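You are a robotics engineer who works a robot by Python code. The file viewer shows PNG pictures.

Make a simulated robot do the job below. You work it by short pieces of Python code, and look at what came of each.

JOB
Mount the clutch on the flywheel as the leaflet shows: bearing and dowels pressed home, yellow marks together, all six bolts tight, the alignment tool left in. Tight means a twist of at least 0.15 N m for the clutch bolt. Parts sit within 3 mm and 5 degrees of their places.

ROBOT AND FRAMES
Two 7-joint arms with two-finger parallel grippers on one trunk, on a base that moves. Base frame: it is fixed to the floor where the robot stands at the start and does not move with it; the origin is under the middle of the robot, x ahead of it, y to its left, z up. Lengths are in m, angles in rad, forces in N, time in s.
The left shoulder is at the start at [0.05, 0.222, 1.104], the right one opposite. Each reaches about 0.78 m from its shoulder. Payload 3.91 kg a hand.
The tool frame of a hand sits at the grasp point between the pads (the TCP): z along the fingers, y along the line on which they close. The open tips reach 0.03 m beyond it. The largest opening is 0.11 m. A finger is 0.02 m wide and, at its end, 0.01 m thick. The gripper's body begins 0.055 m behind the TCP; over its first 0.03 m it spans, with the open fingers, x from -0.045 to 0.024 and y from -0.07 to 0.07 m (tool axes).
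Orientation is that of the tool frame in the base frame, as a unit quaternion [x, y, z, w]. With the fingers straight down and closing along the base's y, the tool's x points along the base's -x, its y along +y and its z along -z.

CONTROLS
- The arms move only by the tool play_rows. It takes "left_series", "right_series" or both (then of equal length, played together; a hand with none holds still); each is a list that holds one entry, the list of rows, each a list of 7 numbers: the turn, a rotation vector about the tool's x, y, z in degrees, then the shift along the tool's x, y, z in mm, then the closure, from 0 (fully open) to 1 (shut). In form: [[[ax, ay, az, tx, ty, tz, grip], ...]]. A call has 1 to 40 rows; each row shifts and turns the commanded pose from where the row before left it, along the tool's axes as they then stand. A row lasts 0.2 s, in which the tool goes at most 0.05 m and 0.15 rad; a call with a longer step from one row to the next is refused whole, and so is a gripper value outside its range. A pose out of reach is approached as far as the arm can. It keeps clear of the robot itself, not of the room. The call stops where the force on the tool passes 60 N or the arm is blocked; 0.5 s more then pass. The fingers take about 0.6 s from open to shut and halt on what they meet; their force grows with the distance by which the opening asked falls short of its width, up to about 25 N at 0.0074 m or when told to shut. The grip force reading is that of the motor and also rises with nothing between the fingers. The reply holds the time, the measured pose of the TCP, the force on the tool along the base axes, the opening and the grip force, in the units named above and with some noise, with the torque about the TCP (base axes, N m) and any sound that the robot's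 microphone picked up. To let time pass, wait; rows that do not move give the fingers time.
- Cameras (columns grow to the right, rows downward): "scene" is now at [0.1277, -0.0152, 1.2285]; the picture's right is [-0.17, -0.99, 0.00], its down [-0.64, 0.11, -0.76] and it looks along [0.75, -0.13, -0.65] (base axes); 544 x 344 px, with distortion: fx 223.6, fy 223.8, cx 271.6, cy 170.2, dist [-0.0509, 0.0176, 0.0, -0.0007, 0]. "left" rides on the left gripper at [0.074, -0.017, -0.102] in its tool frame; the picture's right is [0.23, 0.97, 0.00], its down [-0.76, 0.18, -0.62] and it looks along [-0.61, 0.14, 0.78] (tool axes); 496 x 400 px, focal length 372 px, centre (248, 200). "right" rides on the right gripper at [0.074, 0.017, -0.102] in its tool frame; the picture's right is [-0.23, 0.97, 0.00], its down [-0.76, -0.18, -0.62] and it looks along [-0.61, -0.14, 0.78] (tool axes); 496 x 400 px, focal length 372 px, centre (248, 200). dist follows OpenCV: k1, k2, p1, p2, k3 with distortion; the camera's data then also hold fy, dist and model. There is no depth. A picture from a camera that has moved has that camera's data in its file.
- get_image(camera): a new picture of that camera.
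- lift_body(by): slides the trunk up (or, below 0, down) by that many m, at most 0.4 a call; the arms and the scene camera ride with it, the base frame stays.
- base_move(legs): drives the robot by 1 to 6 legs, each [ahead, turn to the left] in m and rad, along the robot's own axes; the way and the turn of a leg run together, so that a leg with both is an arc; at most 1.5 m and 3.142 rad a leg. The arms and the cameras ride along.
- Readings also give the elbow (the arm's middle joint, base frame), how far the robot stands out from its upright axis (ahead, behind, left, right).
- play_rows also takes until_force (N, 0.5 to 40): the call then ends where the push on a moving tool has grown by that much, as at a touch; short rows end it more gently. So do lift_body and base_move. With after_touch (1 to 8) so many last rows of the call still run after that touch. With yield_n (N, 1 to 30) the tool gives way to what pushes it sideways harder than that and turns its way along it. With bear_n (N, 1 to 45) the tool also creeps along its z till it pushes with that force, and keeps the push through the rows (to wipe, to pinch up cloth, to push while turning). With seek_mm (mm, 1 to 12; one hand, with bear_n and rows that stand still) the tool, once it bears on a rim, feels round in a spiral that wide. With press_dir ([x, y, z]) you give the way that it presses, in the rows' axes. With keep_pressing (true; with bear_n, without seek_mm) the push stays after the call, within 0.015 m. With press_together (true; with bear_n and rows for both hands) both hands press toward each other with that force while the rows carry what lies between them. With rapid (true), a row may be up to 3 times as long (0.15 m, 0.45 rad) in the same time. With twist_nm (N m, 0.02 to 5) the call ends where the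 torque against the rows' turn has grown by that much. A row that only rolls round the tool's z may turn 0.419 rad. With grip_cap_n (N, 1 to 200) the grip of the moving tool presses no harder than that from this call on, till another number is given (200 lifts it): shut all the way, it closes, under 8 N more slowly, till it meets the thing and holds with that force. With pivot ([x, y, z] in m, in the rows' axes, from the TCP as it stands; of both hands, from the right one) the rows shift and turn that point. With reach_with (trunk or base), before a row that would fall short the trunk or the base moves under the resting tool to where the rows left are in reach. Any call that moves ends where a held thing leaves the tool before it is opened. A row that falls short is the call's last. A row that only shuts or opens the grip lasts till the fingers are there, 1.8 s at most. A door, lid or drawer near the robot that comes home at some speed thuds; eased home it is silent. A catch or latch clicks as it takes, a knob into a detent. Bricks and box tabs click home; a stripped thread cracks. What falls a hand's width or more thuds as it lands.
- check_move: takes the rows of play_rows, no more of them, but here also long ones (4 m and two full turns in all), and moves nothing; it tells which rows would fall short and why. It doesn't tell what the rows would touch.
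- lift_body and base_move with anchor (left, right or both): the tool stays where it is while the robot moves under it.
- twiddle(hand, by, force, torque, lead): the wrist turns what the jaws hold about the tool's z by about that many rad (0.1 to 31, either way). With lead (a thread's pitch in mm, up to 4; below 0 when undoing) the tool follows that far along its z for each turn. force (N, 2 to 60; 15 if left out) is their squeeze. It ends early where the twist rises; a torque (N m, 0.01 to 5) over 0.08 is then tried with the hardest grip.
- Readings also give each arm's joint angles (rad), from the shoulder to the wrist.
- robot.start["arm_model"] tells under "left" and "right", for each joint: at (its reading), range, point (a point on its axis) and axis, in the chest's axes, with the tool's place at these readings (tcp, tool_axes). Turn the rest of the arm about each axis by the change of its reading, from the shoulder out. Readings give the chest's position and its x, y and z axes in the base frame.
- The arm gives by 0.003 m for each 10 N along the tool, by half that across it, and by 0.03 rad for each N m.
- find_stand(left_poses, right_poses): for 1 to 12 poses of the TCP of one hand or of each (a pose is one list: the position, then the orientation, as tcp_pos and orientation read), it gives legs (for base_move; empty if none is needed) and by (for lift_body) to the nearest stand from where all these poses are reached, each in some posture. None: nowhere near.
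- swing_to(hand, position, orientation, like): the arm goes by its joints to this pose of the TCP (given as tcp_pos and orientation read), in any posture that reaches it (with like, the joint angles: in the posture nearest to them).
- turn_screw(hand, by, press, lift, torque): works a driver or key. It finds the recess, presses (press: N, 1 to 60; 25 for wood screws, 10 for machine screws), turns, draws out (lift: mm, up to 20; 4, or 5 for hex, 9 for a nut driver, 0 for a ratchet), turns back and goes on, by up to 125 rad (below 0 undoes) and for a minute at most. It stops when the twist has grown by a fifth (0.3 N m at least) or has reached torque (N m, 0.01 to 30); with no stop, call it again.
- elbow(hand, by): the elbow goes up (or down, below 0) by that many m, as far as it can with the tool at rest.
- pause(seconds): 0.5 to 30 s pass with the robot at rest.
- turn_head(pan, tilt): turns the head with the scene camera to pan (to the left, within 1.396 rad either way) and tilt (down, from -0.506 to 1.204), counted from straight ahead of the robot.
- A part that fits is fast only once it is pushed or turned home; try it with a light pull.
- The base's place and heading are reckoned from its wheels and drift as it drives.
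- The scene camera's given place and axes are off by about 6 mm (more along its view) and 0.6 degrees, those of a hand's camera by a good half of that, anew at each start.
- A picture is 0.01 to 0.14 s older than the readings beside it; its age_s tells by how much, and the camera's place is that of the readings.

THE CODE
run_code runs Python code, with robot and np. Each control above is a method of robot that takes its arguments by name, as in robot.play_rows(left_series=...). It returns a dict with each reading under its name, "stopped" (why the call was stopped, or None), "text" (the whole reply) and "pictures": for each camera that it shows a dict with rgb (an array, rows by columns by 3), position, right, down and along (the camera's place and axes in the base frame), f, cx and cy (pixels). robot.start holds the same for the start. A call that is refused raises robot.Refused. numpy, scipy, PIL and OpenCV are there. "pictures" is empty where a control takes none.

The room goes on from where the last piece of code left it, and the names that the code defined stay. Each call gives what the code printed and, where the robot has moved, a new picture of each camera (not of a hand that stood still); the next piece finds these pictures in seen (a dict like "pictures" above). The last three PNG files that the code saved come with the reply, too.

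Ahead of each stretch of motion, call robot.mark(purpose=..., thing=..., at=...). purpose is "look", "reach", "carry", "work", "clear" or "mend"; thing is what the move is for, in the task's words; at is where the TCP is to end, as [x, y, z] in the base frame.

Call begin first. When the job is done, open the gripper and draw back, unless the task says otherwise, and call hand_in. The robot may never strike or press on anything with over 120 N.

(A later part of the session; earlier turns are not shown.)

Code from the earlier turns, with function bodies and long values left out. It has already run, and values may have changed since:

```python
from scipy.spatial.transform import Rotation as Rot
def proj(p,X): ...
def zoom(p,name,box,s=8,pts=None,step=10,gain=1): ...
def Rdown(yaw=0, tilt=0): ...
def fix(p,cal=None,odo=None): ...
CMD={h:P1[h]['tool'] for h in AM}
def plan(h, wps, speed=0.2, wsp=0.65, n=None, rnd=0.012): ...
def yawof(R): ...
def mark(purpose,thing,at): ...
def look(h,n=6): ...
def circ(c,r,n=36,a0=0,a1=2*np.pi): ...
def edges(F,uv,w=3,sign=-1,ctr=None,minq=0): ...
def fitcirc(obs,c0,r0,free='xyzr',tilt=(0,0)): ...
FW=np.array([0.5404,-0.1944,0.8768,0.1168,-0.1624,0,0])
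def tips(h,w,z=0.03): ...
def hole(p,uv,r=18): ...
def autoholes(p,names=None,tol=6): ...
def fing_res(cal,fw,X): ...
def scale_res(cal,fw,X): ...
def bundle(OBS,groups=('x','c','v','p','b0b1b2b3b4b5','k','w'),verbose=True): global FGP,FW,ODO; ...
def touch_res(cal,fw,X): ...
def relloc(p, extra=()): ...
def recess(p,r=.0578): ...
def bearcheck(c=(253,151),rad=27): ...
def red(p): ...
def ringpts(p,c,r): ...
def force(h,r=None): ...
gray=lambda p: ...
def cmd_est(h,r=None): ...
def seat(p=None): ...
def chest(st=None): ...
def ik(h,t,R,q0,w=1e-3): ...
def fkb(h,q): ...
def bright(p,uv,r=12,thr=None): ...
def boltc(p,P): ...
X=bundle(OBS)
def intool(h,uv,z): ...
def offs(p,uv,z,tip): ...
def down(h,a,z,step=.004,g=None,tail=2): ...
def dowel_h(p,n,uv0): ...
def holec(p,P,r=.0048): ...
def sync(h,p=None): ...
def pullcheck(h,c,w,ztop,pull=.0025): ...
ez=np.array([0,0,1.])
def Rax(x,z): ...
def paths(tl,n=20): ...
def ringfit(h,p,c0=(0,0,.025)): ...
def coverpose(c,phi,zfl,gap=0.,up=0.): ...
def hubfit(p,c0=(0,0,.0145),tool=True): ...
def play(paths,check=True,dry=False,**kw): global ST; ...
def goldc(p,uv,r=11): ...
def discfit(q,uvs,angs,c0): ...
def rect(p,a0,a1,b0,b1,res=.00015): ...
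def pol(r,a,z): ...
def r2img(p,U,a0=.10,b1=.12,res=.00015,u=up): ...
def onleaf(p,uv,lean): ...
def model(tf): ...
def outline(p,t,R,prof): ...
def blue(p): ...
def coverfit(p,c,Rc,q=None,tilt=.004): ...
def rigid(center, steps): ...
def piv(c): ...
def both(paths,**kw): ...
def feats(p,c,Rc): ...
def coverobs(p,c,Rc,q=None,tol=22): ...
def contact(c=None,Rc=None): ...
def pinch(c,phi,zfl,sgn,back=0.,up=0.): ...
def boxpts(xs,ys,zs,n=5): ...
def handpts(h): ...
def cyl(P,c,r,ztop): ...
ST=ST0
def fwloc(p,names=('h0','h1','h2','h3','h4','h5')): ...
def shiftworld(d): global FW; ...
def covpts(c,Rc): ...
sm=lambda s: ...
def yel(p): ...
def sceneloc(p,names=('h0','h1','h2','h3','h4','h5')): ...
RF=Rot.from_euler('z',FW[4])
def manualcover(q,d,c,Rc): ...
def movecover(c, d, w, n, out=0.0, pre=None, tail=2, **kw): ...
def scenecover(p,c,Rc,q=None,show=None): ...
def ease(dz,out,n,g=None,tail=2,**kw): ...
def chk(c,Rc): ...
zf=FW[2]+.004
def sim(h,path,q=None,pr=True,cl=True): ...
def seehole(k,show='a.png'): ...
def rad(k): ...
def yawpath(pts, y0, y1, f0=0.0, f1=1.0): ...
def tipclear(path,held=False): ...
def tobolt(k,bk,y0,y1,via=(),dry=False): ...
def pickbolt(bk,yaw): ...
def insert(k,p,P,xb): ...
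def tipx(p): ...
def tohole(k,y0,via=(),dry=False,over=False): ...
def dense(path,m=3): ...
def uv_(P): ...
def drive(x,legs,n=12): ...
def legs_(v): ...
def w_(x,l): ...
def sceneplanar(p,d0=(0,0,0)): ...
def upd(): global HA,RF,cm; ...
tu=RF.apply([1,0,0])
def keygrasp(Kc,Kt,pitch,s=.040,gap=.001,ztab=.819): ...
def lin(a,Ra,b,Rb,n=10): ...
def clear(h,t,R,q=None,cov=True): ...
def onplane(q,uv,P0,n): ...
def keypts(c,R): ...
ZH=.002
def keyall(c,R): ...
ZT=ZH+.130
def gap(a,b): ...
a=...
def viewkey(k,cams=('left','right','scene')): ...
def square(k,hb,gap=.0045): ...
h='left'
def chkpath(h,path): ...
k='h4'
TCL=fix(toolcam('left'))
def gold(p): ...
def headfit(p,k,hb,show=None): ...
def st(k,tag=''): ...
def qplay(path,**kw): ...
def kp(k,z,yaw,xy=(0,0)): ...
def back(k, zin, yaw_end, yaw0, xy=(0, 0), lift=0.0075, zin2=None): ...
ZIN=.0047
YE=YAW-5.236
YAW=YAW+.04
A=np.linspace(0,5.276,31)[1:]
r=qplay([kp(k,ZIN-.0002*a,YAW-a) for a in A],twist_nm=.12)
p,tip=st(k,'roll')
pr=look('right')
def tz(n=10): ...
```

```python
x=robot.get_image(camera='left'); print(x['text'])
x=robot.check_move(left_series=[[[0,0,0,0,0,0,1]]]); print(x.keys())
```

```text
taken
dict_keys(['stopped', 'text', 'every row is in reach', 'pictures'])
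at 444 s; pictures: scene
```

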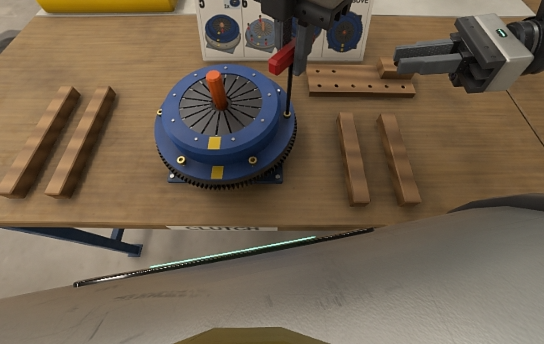

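```python
CMD[h]=look(h,12)['tool']; tS,RS=CMD[h]; a=0
for da in (.12,.05,.05,.05,.05,.05,.05):
    n=int(np.ceil(da/.04)); r=qplay([(tS-ez*.0006,RS*Rot.from_rotvec([0,0,a+da*i/n]),1.) for i in range(1,n+1)]); a+=da
    T=np.array(r['left_torque']); pm=look(h,6)['tool']; print(round(a,2),r['clock'],'meas',(RS.inv()*pm[1]).as_rotvec().round(3),'T',T.round(3),'F',r['left_ft_force'],r['left_gripper_width'],r['stopped'],[l for l in r['text'].split('\n') if 'heard' in l])
    if abs(T[2])>.245: break
p,tip=st(k); zoom(p,'b.png',(190,30,330,170),6,proj(TCL,keyall(np.array([0,0,ZH]),Rot.identity())),gain=1.4)
```

```text
0.12 444.5 meas [-0.001 -0.001  0.113] T [ 0.03 -0.05  0.23] F [-0.1, -0.8, 0.5] 0.0175 None []
0.17 445.2 meas [ 0.001 -0.001  0.162] T [ 0.05 -0.01  0.29] F [-0.7, 0.1, 0.9] 0.0175 None []
 t 445.2 tip [ 0.8 -0.   4.5] cmdz 3.8 F [-0.7  0.1  0.9] T [0.05, -0.01, 0.29] w 0.0175 q7 0.506 q1 1.908 None []
at 445 s; pictures: scene, left, b.png
```

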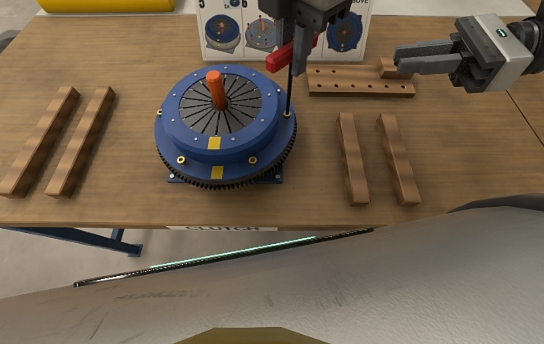

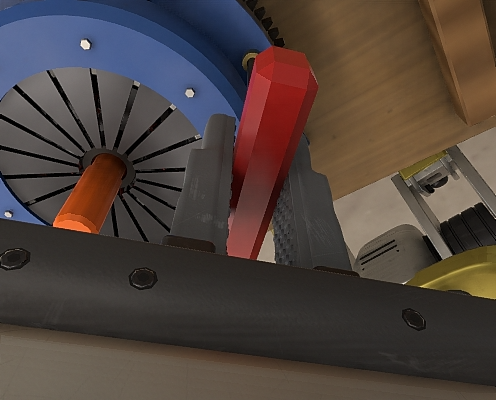

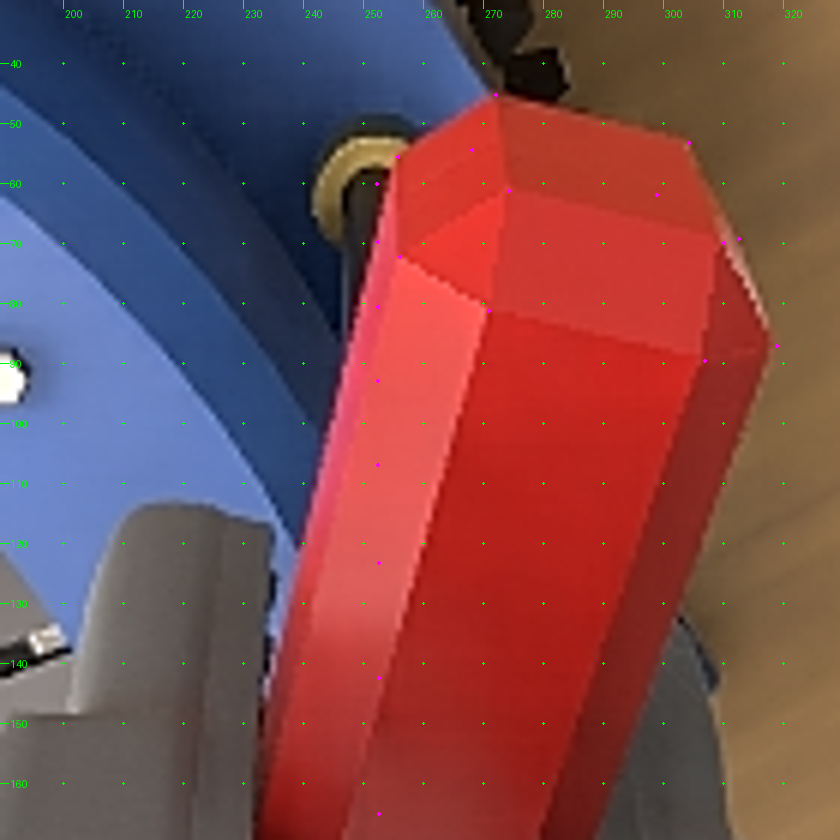

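```python
TORQ={'h4':.29}
YS={'h1':4.64,'h5':4.08,'h2':4.78,'h0':4.28,'h3':4.66}
def unwrap(y,ref): return ref-((ref-y+.3)%(2*np.pi))+.3
def travel(k0,k1,ycur,via,dry=False):
    h='left'; t,R=CMD[h]; y1=YS[k1]; ya=ycur+.07
    first=[(t,Rdown(ya),1.),(t+ez*.004,Rdown(ya),1.)]
    pts=[(kp(k0,.058,0)[0]+rad(k0)*.002,1.)]+[(np.r_[v[:2],zf+.062+ZT],1.) for v in via]+[(kp(k1,.058,0)[0]+rad(k1)*.002,1.),(kp(k1,.0175,0)[0],1.)]
    P=np.array([first[-1][0]]+[x[0] for x in pts]); s=np.cumsum(np.linalg.norm(np.diff(P,axis=0),axis=1)); s/=s[-1]
    room=s[-1]*0+max(np.linalg.norm(np.diff(P,axis=0),axis=1).sum()/.15*.68,0); dy=np.clip(y1-ya,-room,room)
    C0=CMD[h]; CMD[h]=first[-1][:2]; path=first+plan(h,[(x[0],Rdown(ya+dy*s[i]),1.) for i,x in enumerate(pts)],speed=.15,wsp=.7,rnd=.008); CMD[h]=C0
    rest=y1-ya-dy
    if abs(rest)>1e-3: n=int(np.ceil(abs(rest)/.4)); path+=[(path[-1][0],Rdown(ya+dy+rest*i/n),1.) for i in range(1,n+1)]
    cl=min(min(cyl(P_,FW,.104,zf+.033),cyl(P_,FW,.098,zf+.042),cyl(P_,FW,.013,.978)) for P_ in [a+Q.apply([[0,0,z] for z in np.linspace(.03,ZT,21)]) for a,Q,g in dense(path)])
    print(len(path),'rows, shaft clear %.4f'%(cl-.0035),'rest %.2f'%rest)
    if dry:
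        print(chkpath(h,path)); sp=path[1::2]+[path[-1]]+[kp(k1,.008,y1-a) for a in np.linspace(0,5.28,14)[1:]]+[kp(k1,.012,y1-a) for a in np.linspace(5.28,0,8)[1:]]; print(chkpath(h,sp)); return cl
    mark('carry','hex key',path[-1][0]); return qplay(path)
ycur=unwrap(yawof(CMD[h][1]),YAW); print(ycur)
via=[FW[:3]-tu*.05]
cl=travel('h4','h1',ycur,via,dry=True)
```

```text
2.1518961765001143
18 rows, shaft clear 0.0086 rest 0.84
every row is in reach
every row is in reach
at 445 s; pictures: scene
```

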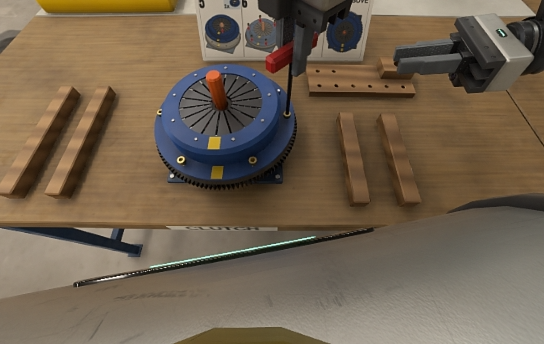

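```python
r=travel('h4','h1',ycur,via); k='h1'; p,tip=st(k,'hover'); B,d,e=headfit(p,k,.0133,'a.png'); print((CMD[h][1].inv()*p['tool'][1]).as_rotvec())
```

```text
18 rows, shaft clear 0.0086 rest 0.84
hover t 449.2 tip [-0.7 -0.3 16.3] cmdz 17.5 F [-0.5 -0.6 -0.9] T [0.0, 0.0, 0.02] w 0.0175 q7 2.569 q1 2.155 None []
head [-0.0001  0.001 ] n 28 e 0.099 head-tip [ 0.0006  0.0013 -0.003 ]
[ 0.0012 -0.0024  0.0007]
at 449 s; pictures: scene, left, a.png
```

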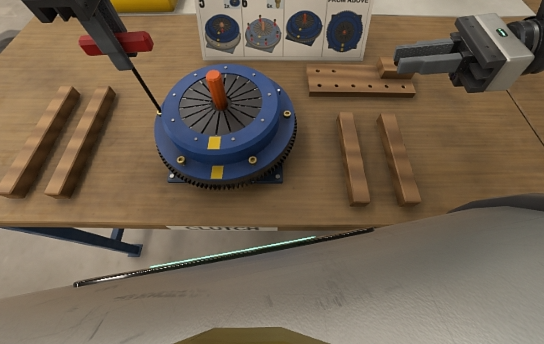

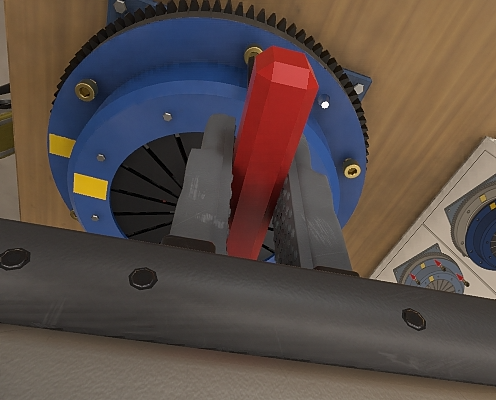

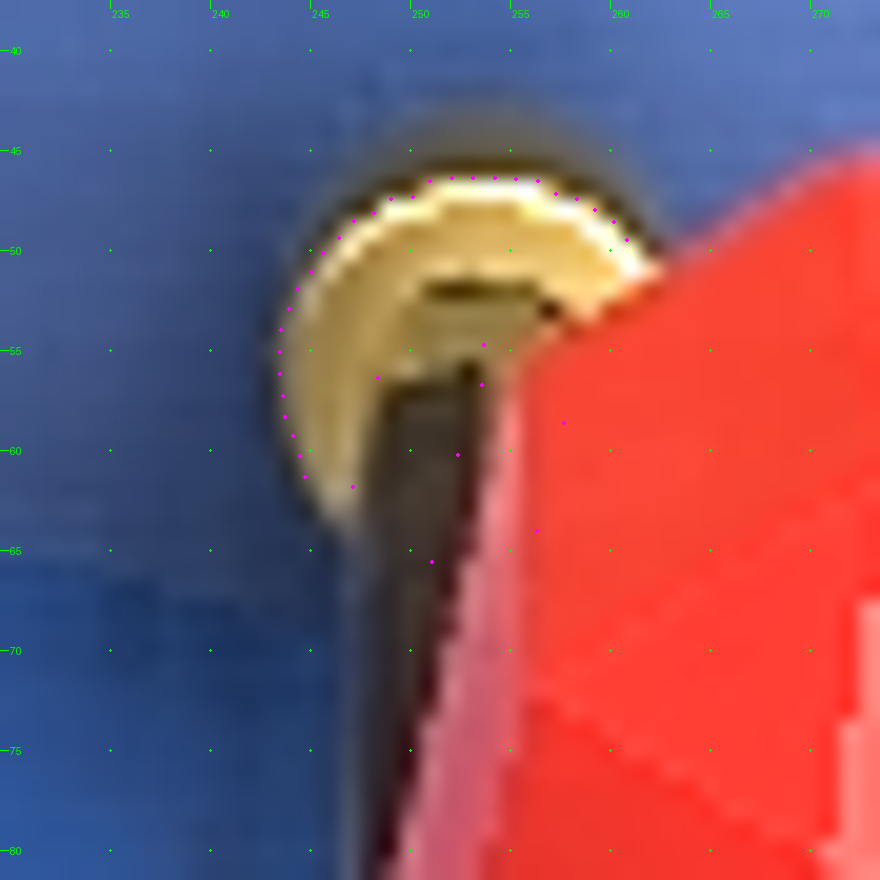

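```python
TIPK=np.array([-.0003,0,ZT])
def recentre(d,dz):
    # shift my record of the commanded pose so that the nominal place is the seen one
    t,R=CMD['left']; CMD['left']=(t-np.r_[d[0],d[1],0]+ez*dz,R)
recentre((.0005,.0014),-.0008)
def enter(k):
    Y=YS[k]; mark('work','clutch bolt',kp(k,.004,0)[0])
    path=[kp(k,z,Y) for z in (.0155,.013)]+[kp(k,.0105,Y-.05),kp(k,.009,Y-.18)]+[kp(k,.009,Y-a) for a in (.36,.54,.72,.9,1.08,1.2)]
    r=qplay(path,twist_nm=.15); return st(k,'enter')
p,tip=enter(k); zoom(p,'a.png',(230,38,274,82),12,gain=1.6)
```

```text
enter t 451.7 tip [0.3 0.4 9.2] cmdz 9.0 F [ 1.5 -0.9 -0.4] T [-0.16, -0.13, 0.03] w 0.0175 q7 1.405 q1 2.028 None []
at 452 s; pictures: scene, left, a.png
```

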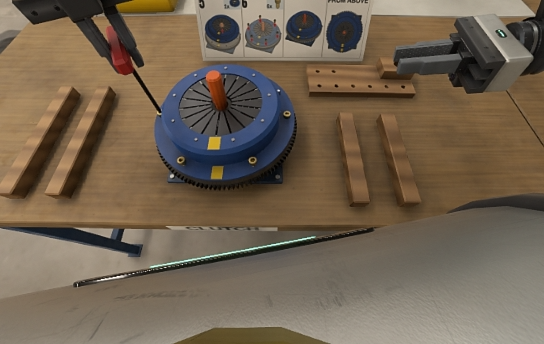

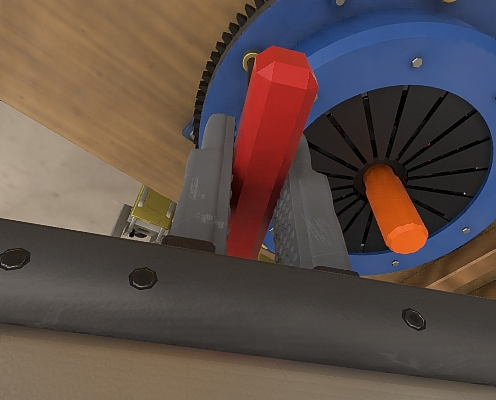

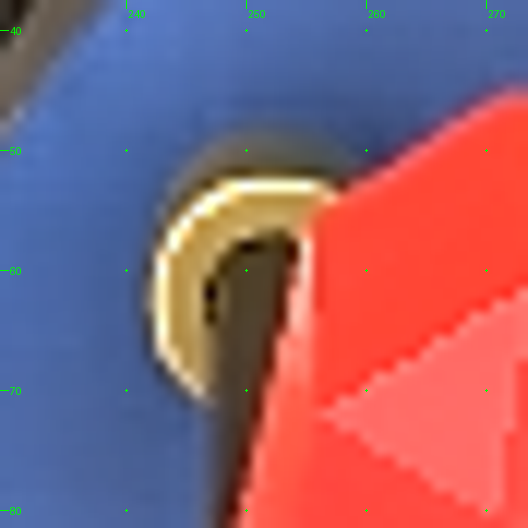

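```python
SW=5.236+.04; TURN={'h1':.7}
def zin(k,extra=0): return max(.0086-.0002*(TURN[k]+extra),.0036)
def forward(k,a0,slowfrom=21.):
    Y=YS[k]; A=[]; a=a0
    while a<SW-1e-6:
        s=.18 if (TURN[k]+a-a0>slowfrom or not A) else .38
        a=min(a+s,SW); A.append(a)
    r=qplay([kp(k,zin(k,a-a0),Y-a) for a in A],twist_nm=.12); p,tip=st(k,'fwd')
    if r['stopped']:
        CMD['left']=look('left',12)['tool']; a=Y-unwrap(yawof(CMD['left'][1]),Y)
    TURN[k]+=a-a0; print('   turned %.2f'%TURN[k]); return r,p,tip,a
def again(k):
    Y=YS[k]; r=qplay(back(k,zin(k),Y-SW,Y,lift=.0082)); p,tip=st(k,'in '); return r,p,tip
def run(k,a0,nmax=6):
    for i in range(nmax):
        r,p,tip,a=forward(k,a0)
        if r['stopped']: return 'stop',p,tip,a
        if tip[2]-zin(k)>.0024: return 'high',p,tip,a
        if i==nmax-1: return 'more',p,tip,a
        r,p,tip=again(k); a0=0
        if r['stopped']: return 'stop back',p,tip,0
        if tip[2]-zin(k)>.0028: return 'not in',p,tip,0
res=run(k,1.2,2); print(res[0]); zoom(res[1],'a.png',(230,38,274,82),12,gain=1.6)
```

```text
fwd t 454.5 tip [0.7 0.8 8.4] cmdz 7.6 F [ 0.3 -1.   0.9] T [-0.17, 0.03, 0.03] w 0.0175 q7 -2.606 q1 1.756 None []
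   turned 4.78
in  t 458.5 tip [-0.  -0.2  8.3] cmdz 7.6 F [ 0.3 -0.6 -0.4] T [-0.04, -0.04, -0.01] w 0.0175 q7 2.567 q1 2.157 None []
fwd t 461.9 tip [0.2 0.9 7.5] cmdz 6.6 F [ 1.1 -2.4  1.7] T [-0.2, -0.17, -0.03] w 0.0175 q7 -2.609 q1 1.777 None []
   turned 10.05
more
at 462 s; pictures: scene, left, a.png
```

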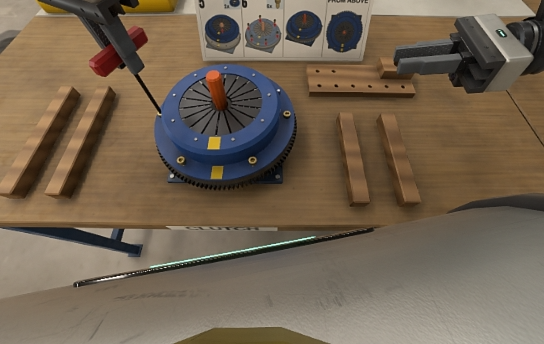

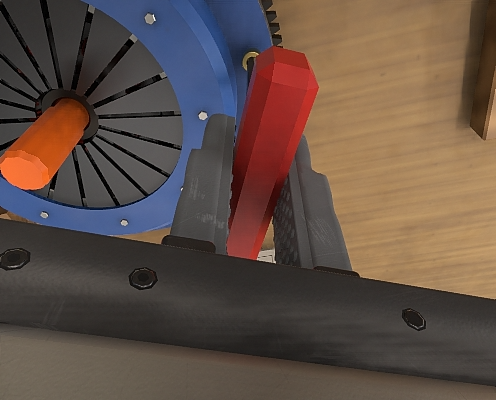

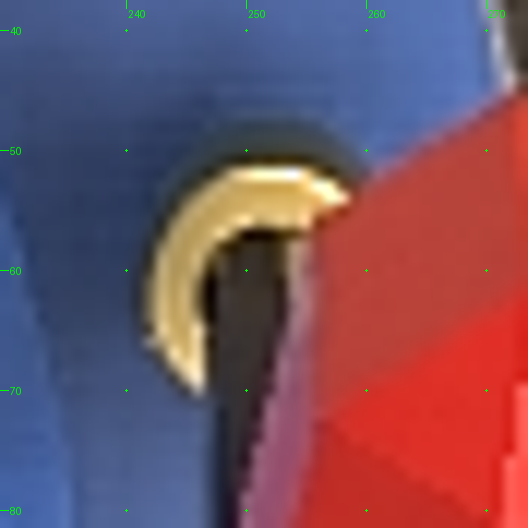

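```python
recentre((.0004,-.0006),0)
r,p,tip=again(k); assert tip[2]-zin(k)<.0028
res=run(k,0,4); print(res[0],res[3]); zoom(res[1],'a.png',(230,38,274,82),12,gain=1.6)
```

```text
in  t 465.8 tip [0.7 0.7 7.3] cmdz 6.6 F [ 0.2 -0.1  0.5] T [0.01, -0.02, 0.0] w 0.0175 q7 2.566 q1 2.168 None []
fwd t 469.1 tip [0.9 0.5 6.2] cmdz 5.5 F [-0.8  0.4  2.5] T [0.02, -0.01, 0.05] w 0.0175 q7 -2.609 q1 1.78 None []
   turned 15.33
in  t 473.0 tip [0.7 0.5 6.3] cmdz 5.5 F [ 0.5 -0.2  2.9] T [0.05, -0.01, 0.03] w 0.0175 q7 2.552 q1 2.196 None []
fwd t 476.4 tip [0.7 0.3 5.1] cmdz 4.5 F [-0.3 -0.3  2.4] T [-0.01, -0.05, -0.02] w 0.0175 q7 -2.618 q1 1.806 None []
   turned 20.60
in  t 480.2 tip [0.7 0.6 5.4] cmdz 4.5 F [-0.5 -0.1  1. ] T [0.0, 0.04, 0.03] w 0.0175 q7 2.548 q1 2.206 None []
fwd t 485.6 tip [0.2 0.4 4.6] cmdz 4.8 F [0.5 0.1 0.2] T [-0.02, 0.03, 0.0] w 0.0175 q7 -1.761 q1 1.841 stopped in row 25 (left hand): the torque grew by the amount asked; the commanded pose is now the measured one []
   turned 25.02
stop 4.418589790004838
at 486 s; pictures: scene, left, a.png
```

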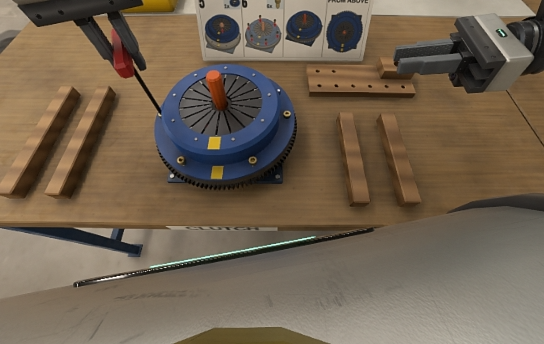

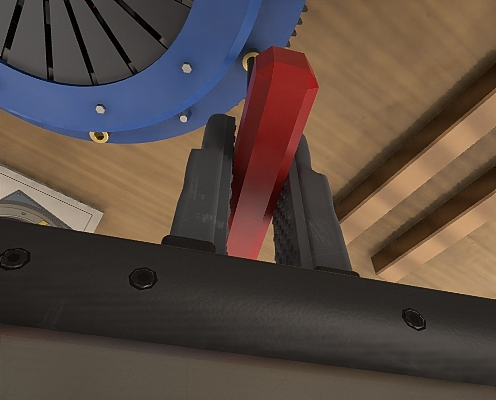

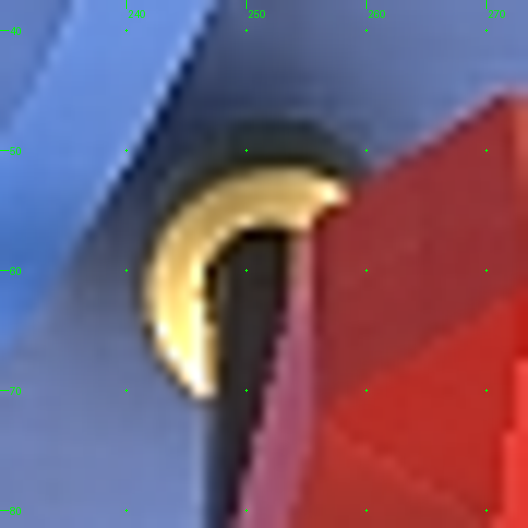

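```python
def snug(k):
    tS,RS=CMD['left']; a=0
    for da in (.15,.045,.045,.045,.045):
        n=int(np.ceil(da/.05)); r=qplay([(tS-ez*.0006,RS*Rot.from_rotvec([0,0,a+da*i/n]),1.) for i in range(1,n+1)]); a+=da
        T=r['left_torque']; print('snug',k,round(a,2),r['clock'],'T',T,'F',r['left_ft_force'],r['left_gripper_width'],r['stopped'],[l for l in r['text'].split('\n') if 'heard' in l])
        if T[2]>.235: TORQ[k]=T[2]; return True
    return False
assert snug('h1')
ycur=unwrap(yawof(CMD[h][1]),YS['h1']); print(ycur)
cl=travel('h1','h3',ycur,[],dry=True); assert cl>.008
r=travel('h1','h3',ycur,[]); k='h3'; p,tip=st(k,'hover'); B,d,e=headfit(p,k,.0133,'a.png'); print((CMD[h][1].inv()*p['tool'][1]).as_rotvec())
```

```text
snug h1 0.15 486.6 T [-0.01, -0.01, 0.06] F [-0.7, 0.1, -0.7] 0.0175 None []
snug h1 0.2 487.0 T [0.02, -0.01, 0.35] F [-1.1, 0.1, 0.0] 0.0175 None []
0.026410728734480304
23 rows, shaft clear 0.0095 rest 3.22
every row is in reach
every row is in reach
23 rows, shaft clear 0.0095 rest 3.22
hover t 492.0 tip [ 0.5 -0.3 18.1] cmdz 17.5 F [ 1.5  0.7 -0.1] T [-0.07, 0.01, 0.01] w 0.0175 q7 2.489 q1 2.108 None []
head [0.001  0.0007] n 29 e 0.079 head-tip [ 0.0005  0.001  -0.0048]
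[-0.0004  0.0018  0.0005]
at 492 s; pictures: scene, left, a.png
```

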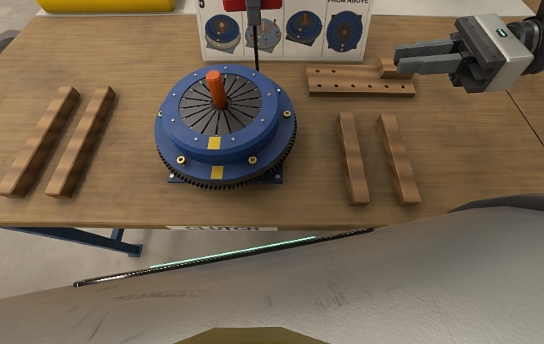

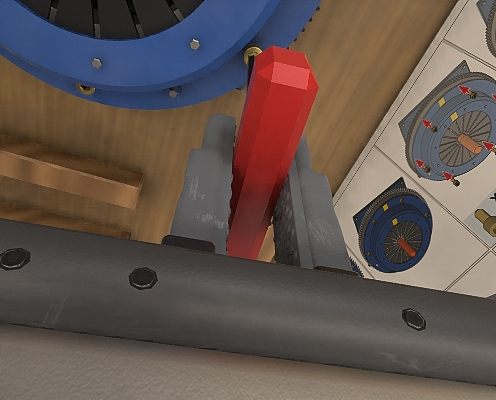

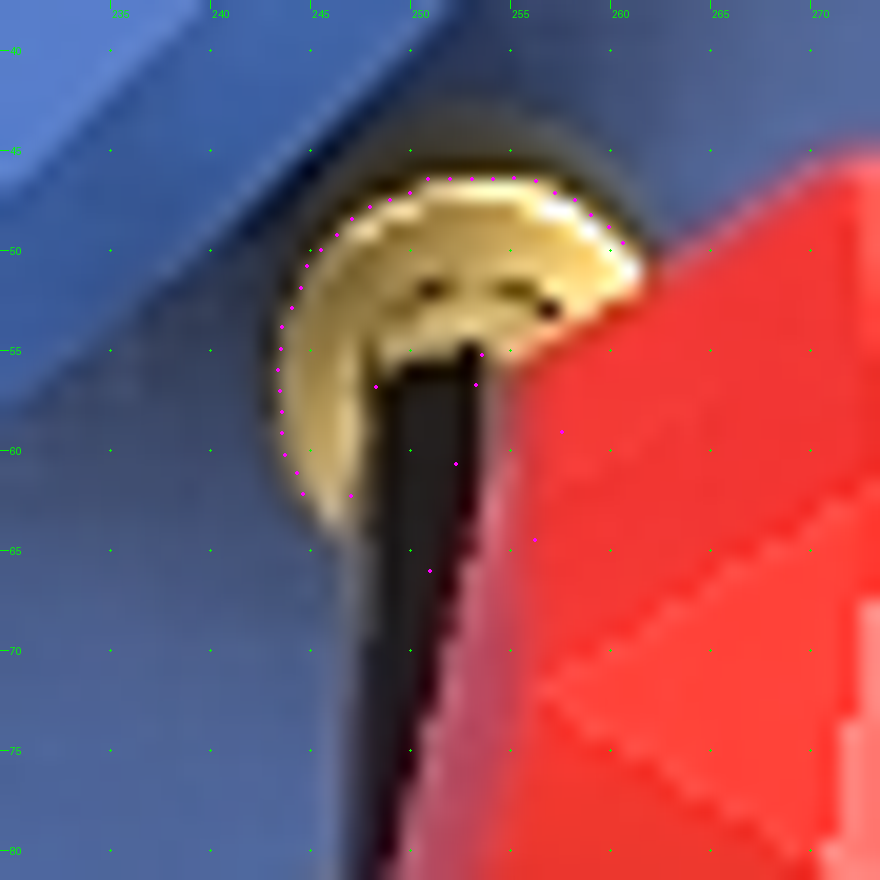

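```python
TIPK=np.array([0,0,ZT])
def forward(k,a0):
    Y=YS[k]; A=[]; a=a0
    while a<SW-1e-6:
        tt=TURN[k]+a-a0; s=.11 if tt>23.9 else .2 if (tt>22.8 or not A) else .38
        a=min(a+s,SW); A.append(a)
    A=A[:40]; a=A[-1]
    r=qplay([kp(k,zin(k,a-a0),Y-a) for a in A],twist_nm=.12); p,tip=st(k,'fwd')
    if r['stopped']:
        CMD['left']=look('left',12)['tool']; a=Y-unwrap(yawof(CMD['left'][1]),Y)
    TURN[k]+=a-a0; print('   turned %.2f'%TURN[k]); return r,p,tip,a
def again(k):
    T=np.array(ST['left_torque']); f=(np.array([-T[1],T[0]])/ZT*.7+force('left')[:2]*.3); recentre(np.clip(f*.00022,-.0006,.0006),0)
    Y=YS[k]; r=qplay(back(k,zin(k),Y-SW,Y,lift=.0082)); p,tip=st(k,'in '); return r,p,tip
recentre((.0004,.0006),.0003)
p,tip=enter(k); assert tip[2]<.011 and not ST['stopped']
TURN[k]=.7; res=run(k,1.2,6); print(res[0],res[3]); zoom(res[1],'a.png',(230,38,274,82),12,gain=1.6)
pr=look('right'); zoom(pr,'b.png',(120,20,360,150),6,gain=1.4)
```

```text
enter t 494.4 tip [ 0.1 -0.3 13.1] cmdz 9.0 F [-0.6  0.5  8.1] T [0.05, 0.14, 0.04] w 0.0175 q7 1.347 q1 2.002 None []
Traceback (most recent call last):
  File "code159", line 16, in <module>
    p,tip=enter(k); assert tip[2]<.011 and not ST['stopped']
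                           ^^^^^^^^^^^^^^^^^^^^^^^^^^^^^^^^^
AssertionError
at 494 s; pictures: scene, left
```

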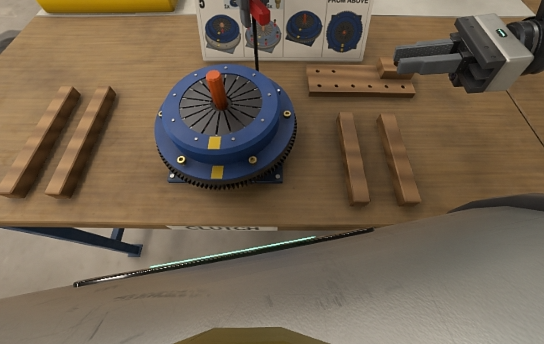

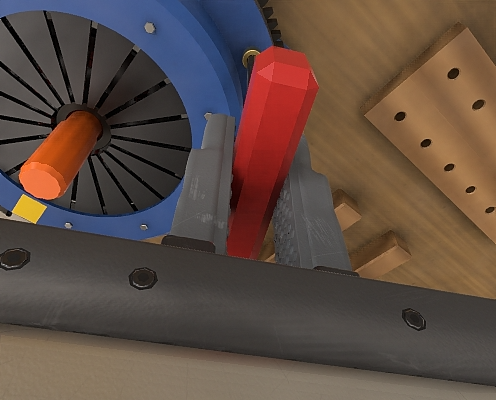

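```python
p=look(h,12); B,d,e=headfit(p,k,.0133,'a.png')
pr=look('right'); u,v=proj(fix(pr),X[k]+[0,0,.017]).astype(int); zoom(pr,'b.png',(u-25,v-25,u+25,v+25),14,gain=1.5)
```

```text
head [0.0002 0.0002] n 29 e 0.091 head-tip [0.0001 0.0004 0.0002]
at 494 s; pictures: a.png, b.png
```

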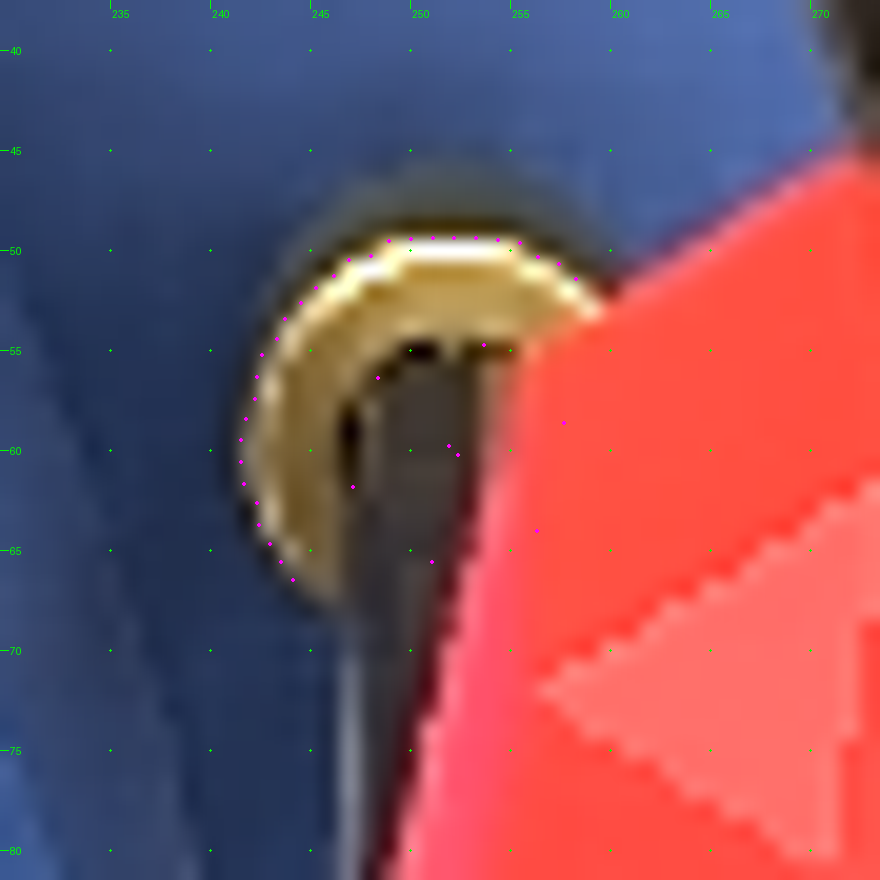

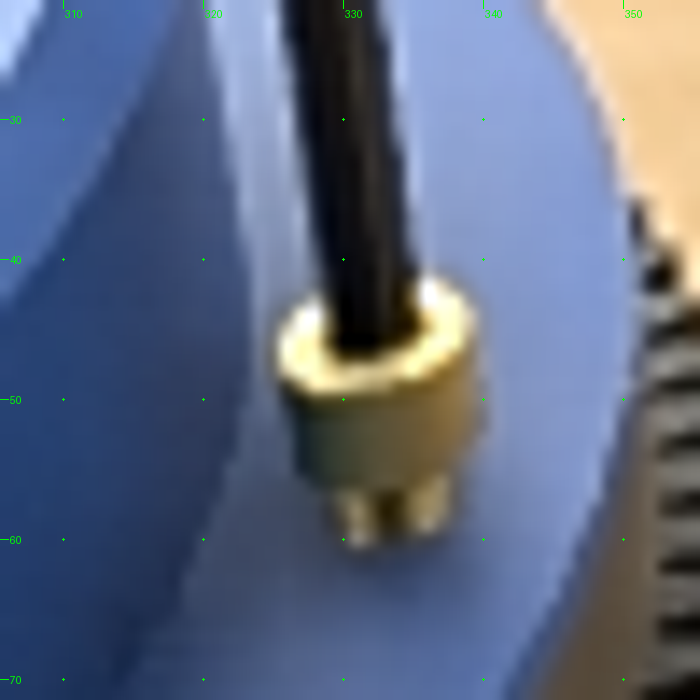

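```python
Y=YS[k]
path=[kp(k,.0128,Y-1.22),kp(k,.0128,Y-1.36)]+[kp(k,z,Y-a) for z,a in ((.0124,1.5),(.012,1.64),(.0118,1.78),(.0116,1.92),(.0114,2.06),(.011,2.2),(.010,2.34),(.009,2.46))]
r=qplay(path,twist_nm=.15); p,tip=st(k,'enter'); zoom(p,'a.png',(230,38,274,82),16,gain=1.6)
```

```text
enter t 496.8 tip [ 0.8 -0.1  9.3] cmdz 9.0 F [-0.9  0.3  1.5] T [0.01, 0.18, 0.01] w 0.0175 q7 0.127 q1 1.93 None []
at 497 s; pictures: scene, left, a.png
```

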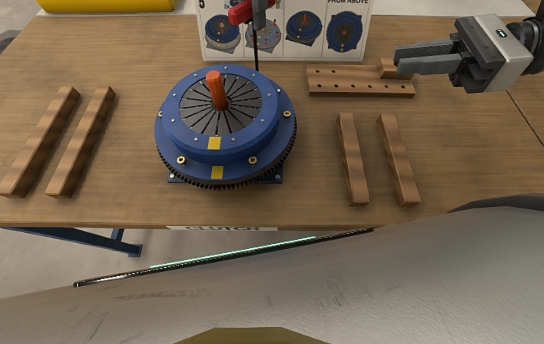

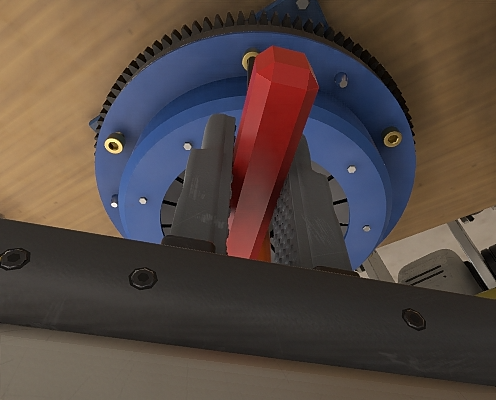

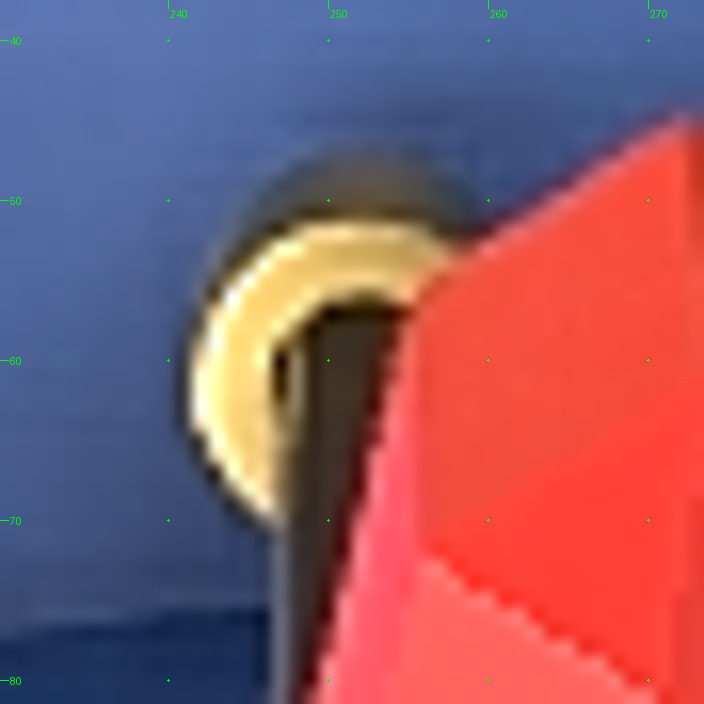

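```python
def enter(k):
    Y=YS[k]; mark('work','clutch bolt',kp(k,.004,0)[0])
    path=[kp(k,.0153,Y),kp(k,.0132,Y)]+[kp(k,z,Y-a) for z,a in ((.0124,.1),(.012,.24),(.0118,.38),(.0117,.52),(.0116,.66),(.0114,.8),(.011,.94),(.010,1.08),(.009,1.2))]
    r=qplay(path,twist_nm=.15); return st(k,'enter')
TURN[k]=1.8; res=run(k,2.46,6); print(res[0],res[3]); zoom(res[1],'a.png',(230,38,274,82),12,gain=1.6)
pr=look('right'); zoom(pr,'b.png',(120,20,360,150),6,gain=1.4)
```

```text
fwd t 498.8 tip [0.6 0.7 9.5] cmdz 7.7 F [-0.3 -0.3  1.7] T [-0.05, -0.04, 0.01] w 0.0175 q7 -2.648 q1 1.812 None []
   turned 4.62
in  t 502.6 tip [0.2 0.4 8.8] cmdz 7.7 F [-0.9  0.2  3.3] T [0.02, 0.06, 0.0] w 0.0175 q7 2.496 q1 2.093 None []
fwd t 506.1 tip [-0.1  0.1  7.3] cmdz 6.6 F [-0.3 -0.4  2.2] T [-0.02, 0.07, 0.0] w 0.0175 q7 -2.651 q1 1.806 None []
   turned 9.89
in  t 509.9 tip [0.2 0.2 7.8] cmdz 6.6 F [-1.2  0.6  3.5] T [0.01, 0.06, 0.02] w 0.0175 q7 2.501 q1 2.093 None []
fwd t 513.3 tip [0.  0.2 7. ] cmdz 5.6 F [0.2 0.  3.8] T [0.0, -0.01, 0.01] w 0.0175 q7 -2.649 q1 1.801 None []
   turned 15.17
in  t 517.1 tip [-0.2 -0.3  7.2] cmdz 5.6 F [0.  0.4 1.9] T [0.04, 0.07, -0.03] w 0.0175 q7 2.494 q1 2.093 None []
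fwd t 520.5 tip [ 0.1 -0.5  6.1] cmdz 4.5 F [0.3 0.6 3.6] T [-0.05, 0.02, 0.01] w 0.0175 q7 -2.641 q1 1.805 None []
   turned 20.44
in  t 524.4 tip [ 0.1 -0.1  6. ] cmdz 4.5 F [0.  0.8 4.9] T [0.06, 0.04, 0.01] w 0.0175 q7 2.499 q1 2.091 None []
fwd t 530.6 tip [-0.2 -0.4  4.6] cmdz 4.8 F [0.2 0.2 0.3] T [0.03, -0.02, 0.01] w 0.0175 q7 -2.555 q1 1.808 stopped in row 29 (left hand): the torque grew by the amount asked; the commanded pose is now the measured one []
   turned 25.63
stop 5.18621236065215
at 531 s; pictures: scene, left, a.png, b.png
```

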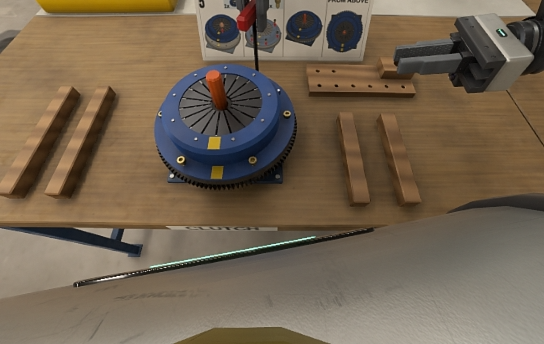

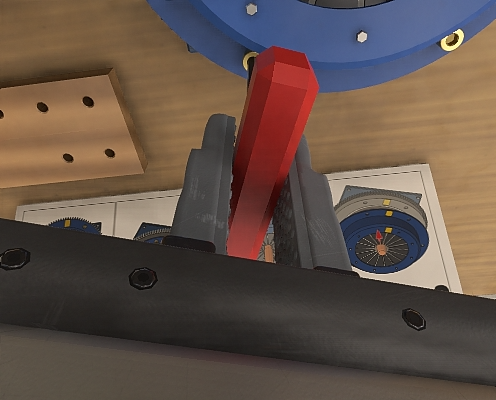

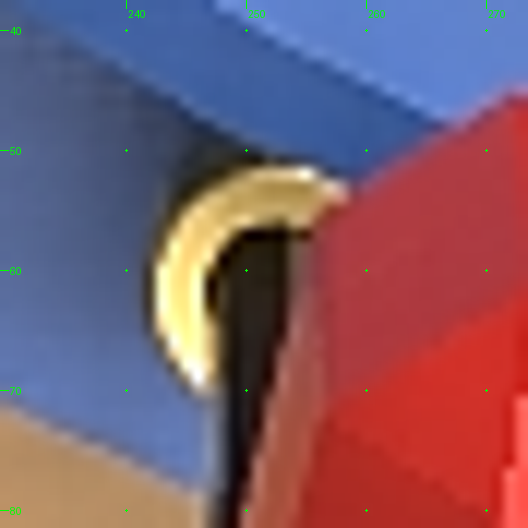

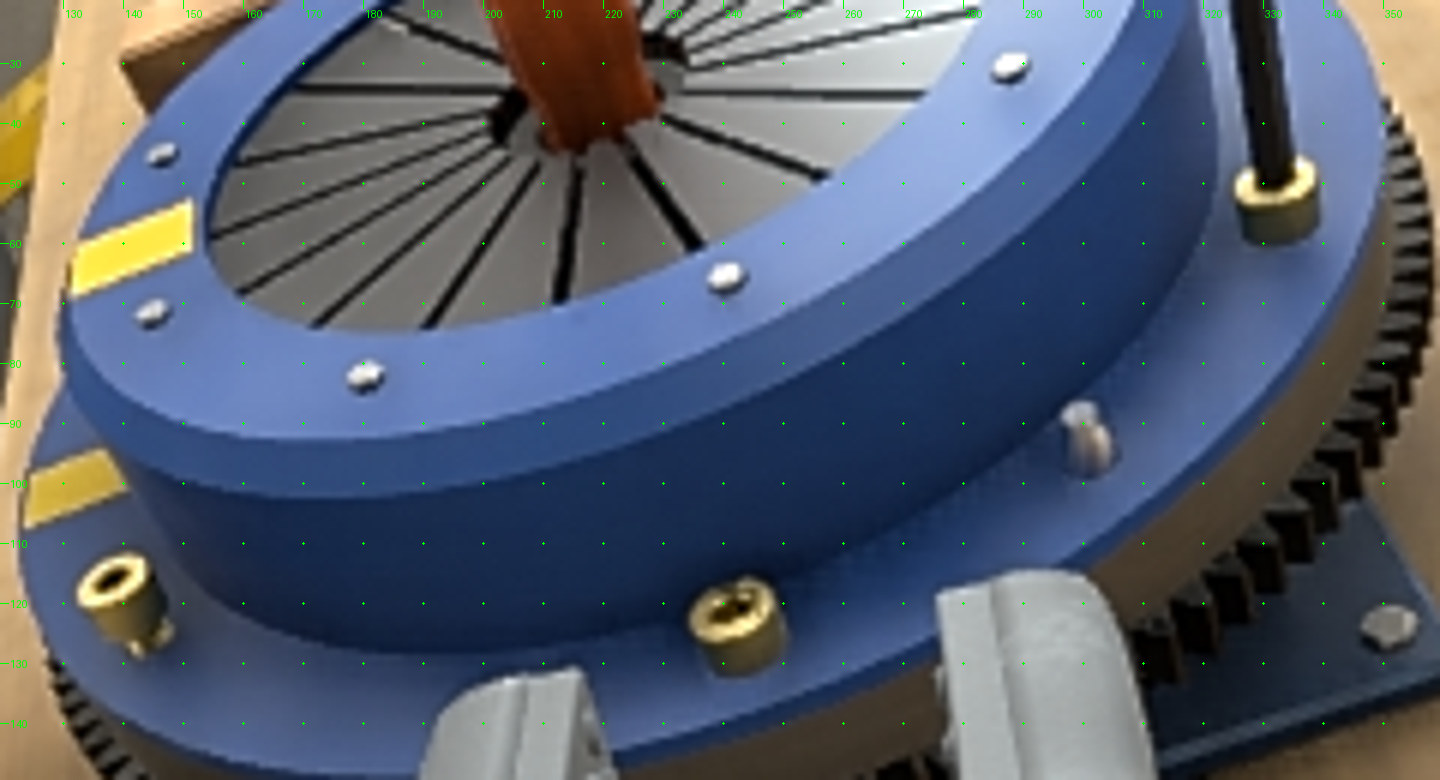

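```python
assert snug('h3')
ycur=unwrap(yawof(CMD[h][1]),YS['h3']); print(ycur)
via=[FW[:3]+RF.apply(pol(.05,60,0))]
cl=travel('h3','h0',ycur,via,dry=True); assert cl>.008
r=travel('h3','h0',ycur,via); k='h0'; p,tip=st(k,'hover'); B,d,e=headfit(p,k,.0133,'a.png'); print((CMD[h][1].inv()*p['tool'][1]).as_rotvec())
```

```text
snug h3 0.15 531.5 T [0.01, 0.01, 0.32] F [-1.6, 0.6, 3.0] 0.0175 None []
-0.6762125926693725
24 rows, shaft clear 0.0095 rest 3.30
every row is in reach
every row is in reach
24 rows, shaft clear 0.0095 rest 3.30
hover t 536.9 tip [ 1.2 -0.5 18.1] cmdz 17.5 F [-0.1  0.  -0.3] T [0.0, -0.02, 0.01] w 0.0175 q7 2.402 q1 2.534 None []
head [0.0001 0.0003] n 34 e 0.085 head-tip [-0.0011  0.0007 -0.0048]
[ 0.0028 -0.0001 -0.0007]
at 537 s; pictures: scene, left, a.png
```

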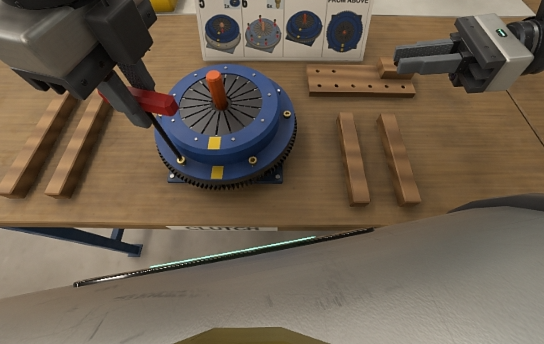

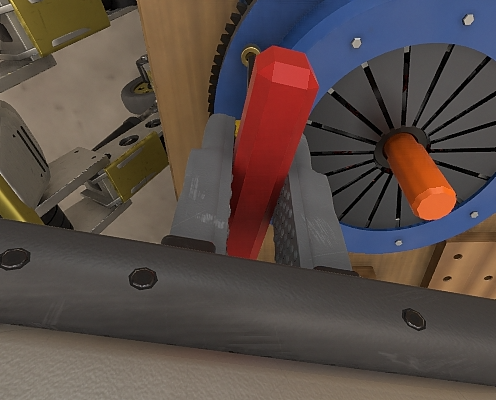

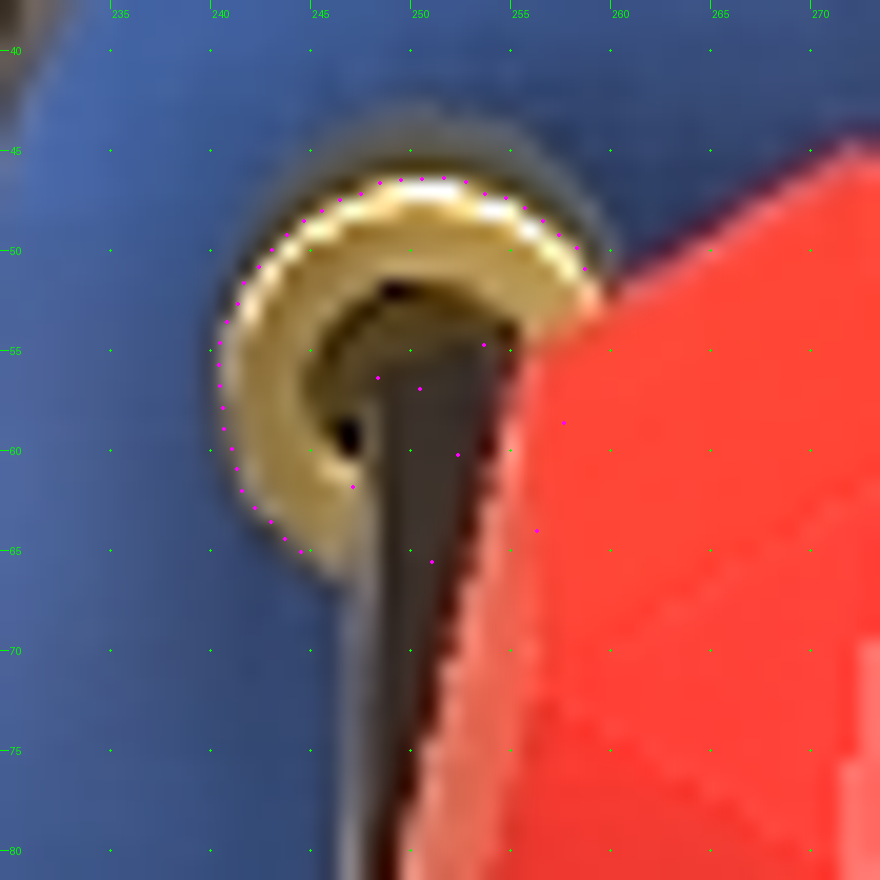

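```python
recentre(d*.75,.0004)
p,tip=enter(k); assert tip[2]<.011 and not ST['stopped']
TURN[k]=.7; res=run(k,1.2,6); print(res[0],res[3]); zoom(res[1],'a.png',(230,38,274,82),12,gain=1.6)
```

```text
enter t 539.6 tip [ 0.2 -0.3 10.1] cmdz 9.0 F [-0.5  0.2  3. ] T [0.0, 0.06, 0.02] w 0.0175 q7 1.337 q1 2.316 None []
fwd t 542.4 tip [ 0.5 -0.5  9. ] cmdz 7.6 F [-0.2 -1.8  3.2] T [-0.12, 0.01, -0.02] w 0.0175 q7 -2.557 q1 1.815 None []
   turned 4.78
in  t 546.5 tip [0.4 0.2 8.3] cmdz 7.6 F [0.5 0.5 2.9] T [0.0, 0.0, 0.01] w 0.0175 q7 2.398 q1 2.541 None []
fwd t 549.9 tip [0.4 0.5 7.8] cmdz 6.6 F [ 0.1 -2.   5.4] T [-0.12, 0.04, -0.01] w 0.0175 q7 -2.574 q1 1.841 None []
   turned 10.05
in  t 553.9 tip [0.1 0.  8.3] cmdz 6.6 F [-0.3 -0.3  1.6] T [-0.02, 0.01, -0.01] w 0.0175 q7 2.379 q1 2.573 None []
fwd t 557.3 tip [0.2 0.8 6.6] cmdz 5.5 F [-0.1  0.   2.8] T [0.0, -0.02, 0.01] w 0.0175 q7 -2.56 q1 1.855 None []
   turned 15.33
in  t 561.2 tip [0.2 0.3 6.3] cmdz 5.5 F [ 0.1 -0.1  4.8] T [0.08, 0.05, 0.01] w 0.0175 q7 2.384 q1 2.562 None []
fwd t 564.6 tip [0.1 0.7 5.4] cmdz 4.5 F [0.3 0.  4.4] T [0.04, -0.06, 0.02] w 0.0175 q7 -2.548 q1 1.847 None []
   turned 20.60
in  t 568.5 tip [0.3 0.2 5.5] cmdz 4.5 F [-1.1  0.1  5.5] T [0.05, 0.09, 0.03] w 0.0175 q7 2.374 q1 2.573 None []
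fwd t 574.6 tip [0.2 0.5 5. ] cmdz 5.5 F [-0.4  0.6  0.1] T [0.01, 0.02, -0.01] w 0.0175 q7 -2.409 q1 1.885 stopped in row 29 (left hand): the torque grew by the amount asked; the commanded pose is now the measured one []
   turned 25.72
stop 5.111256317519096
at 575 s; pictures: scene, left, a.png
```

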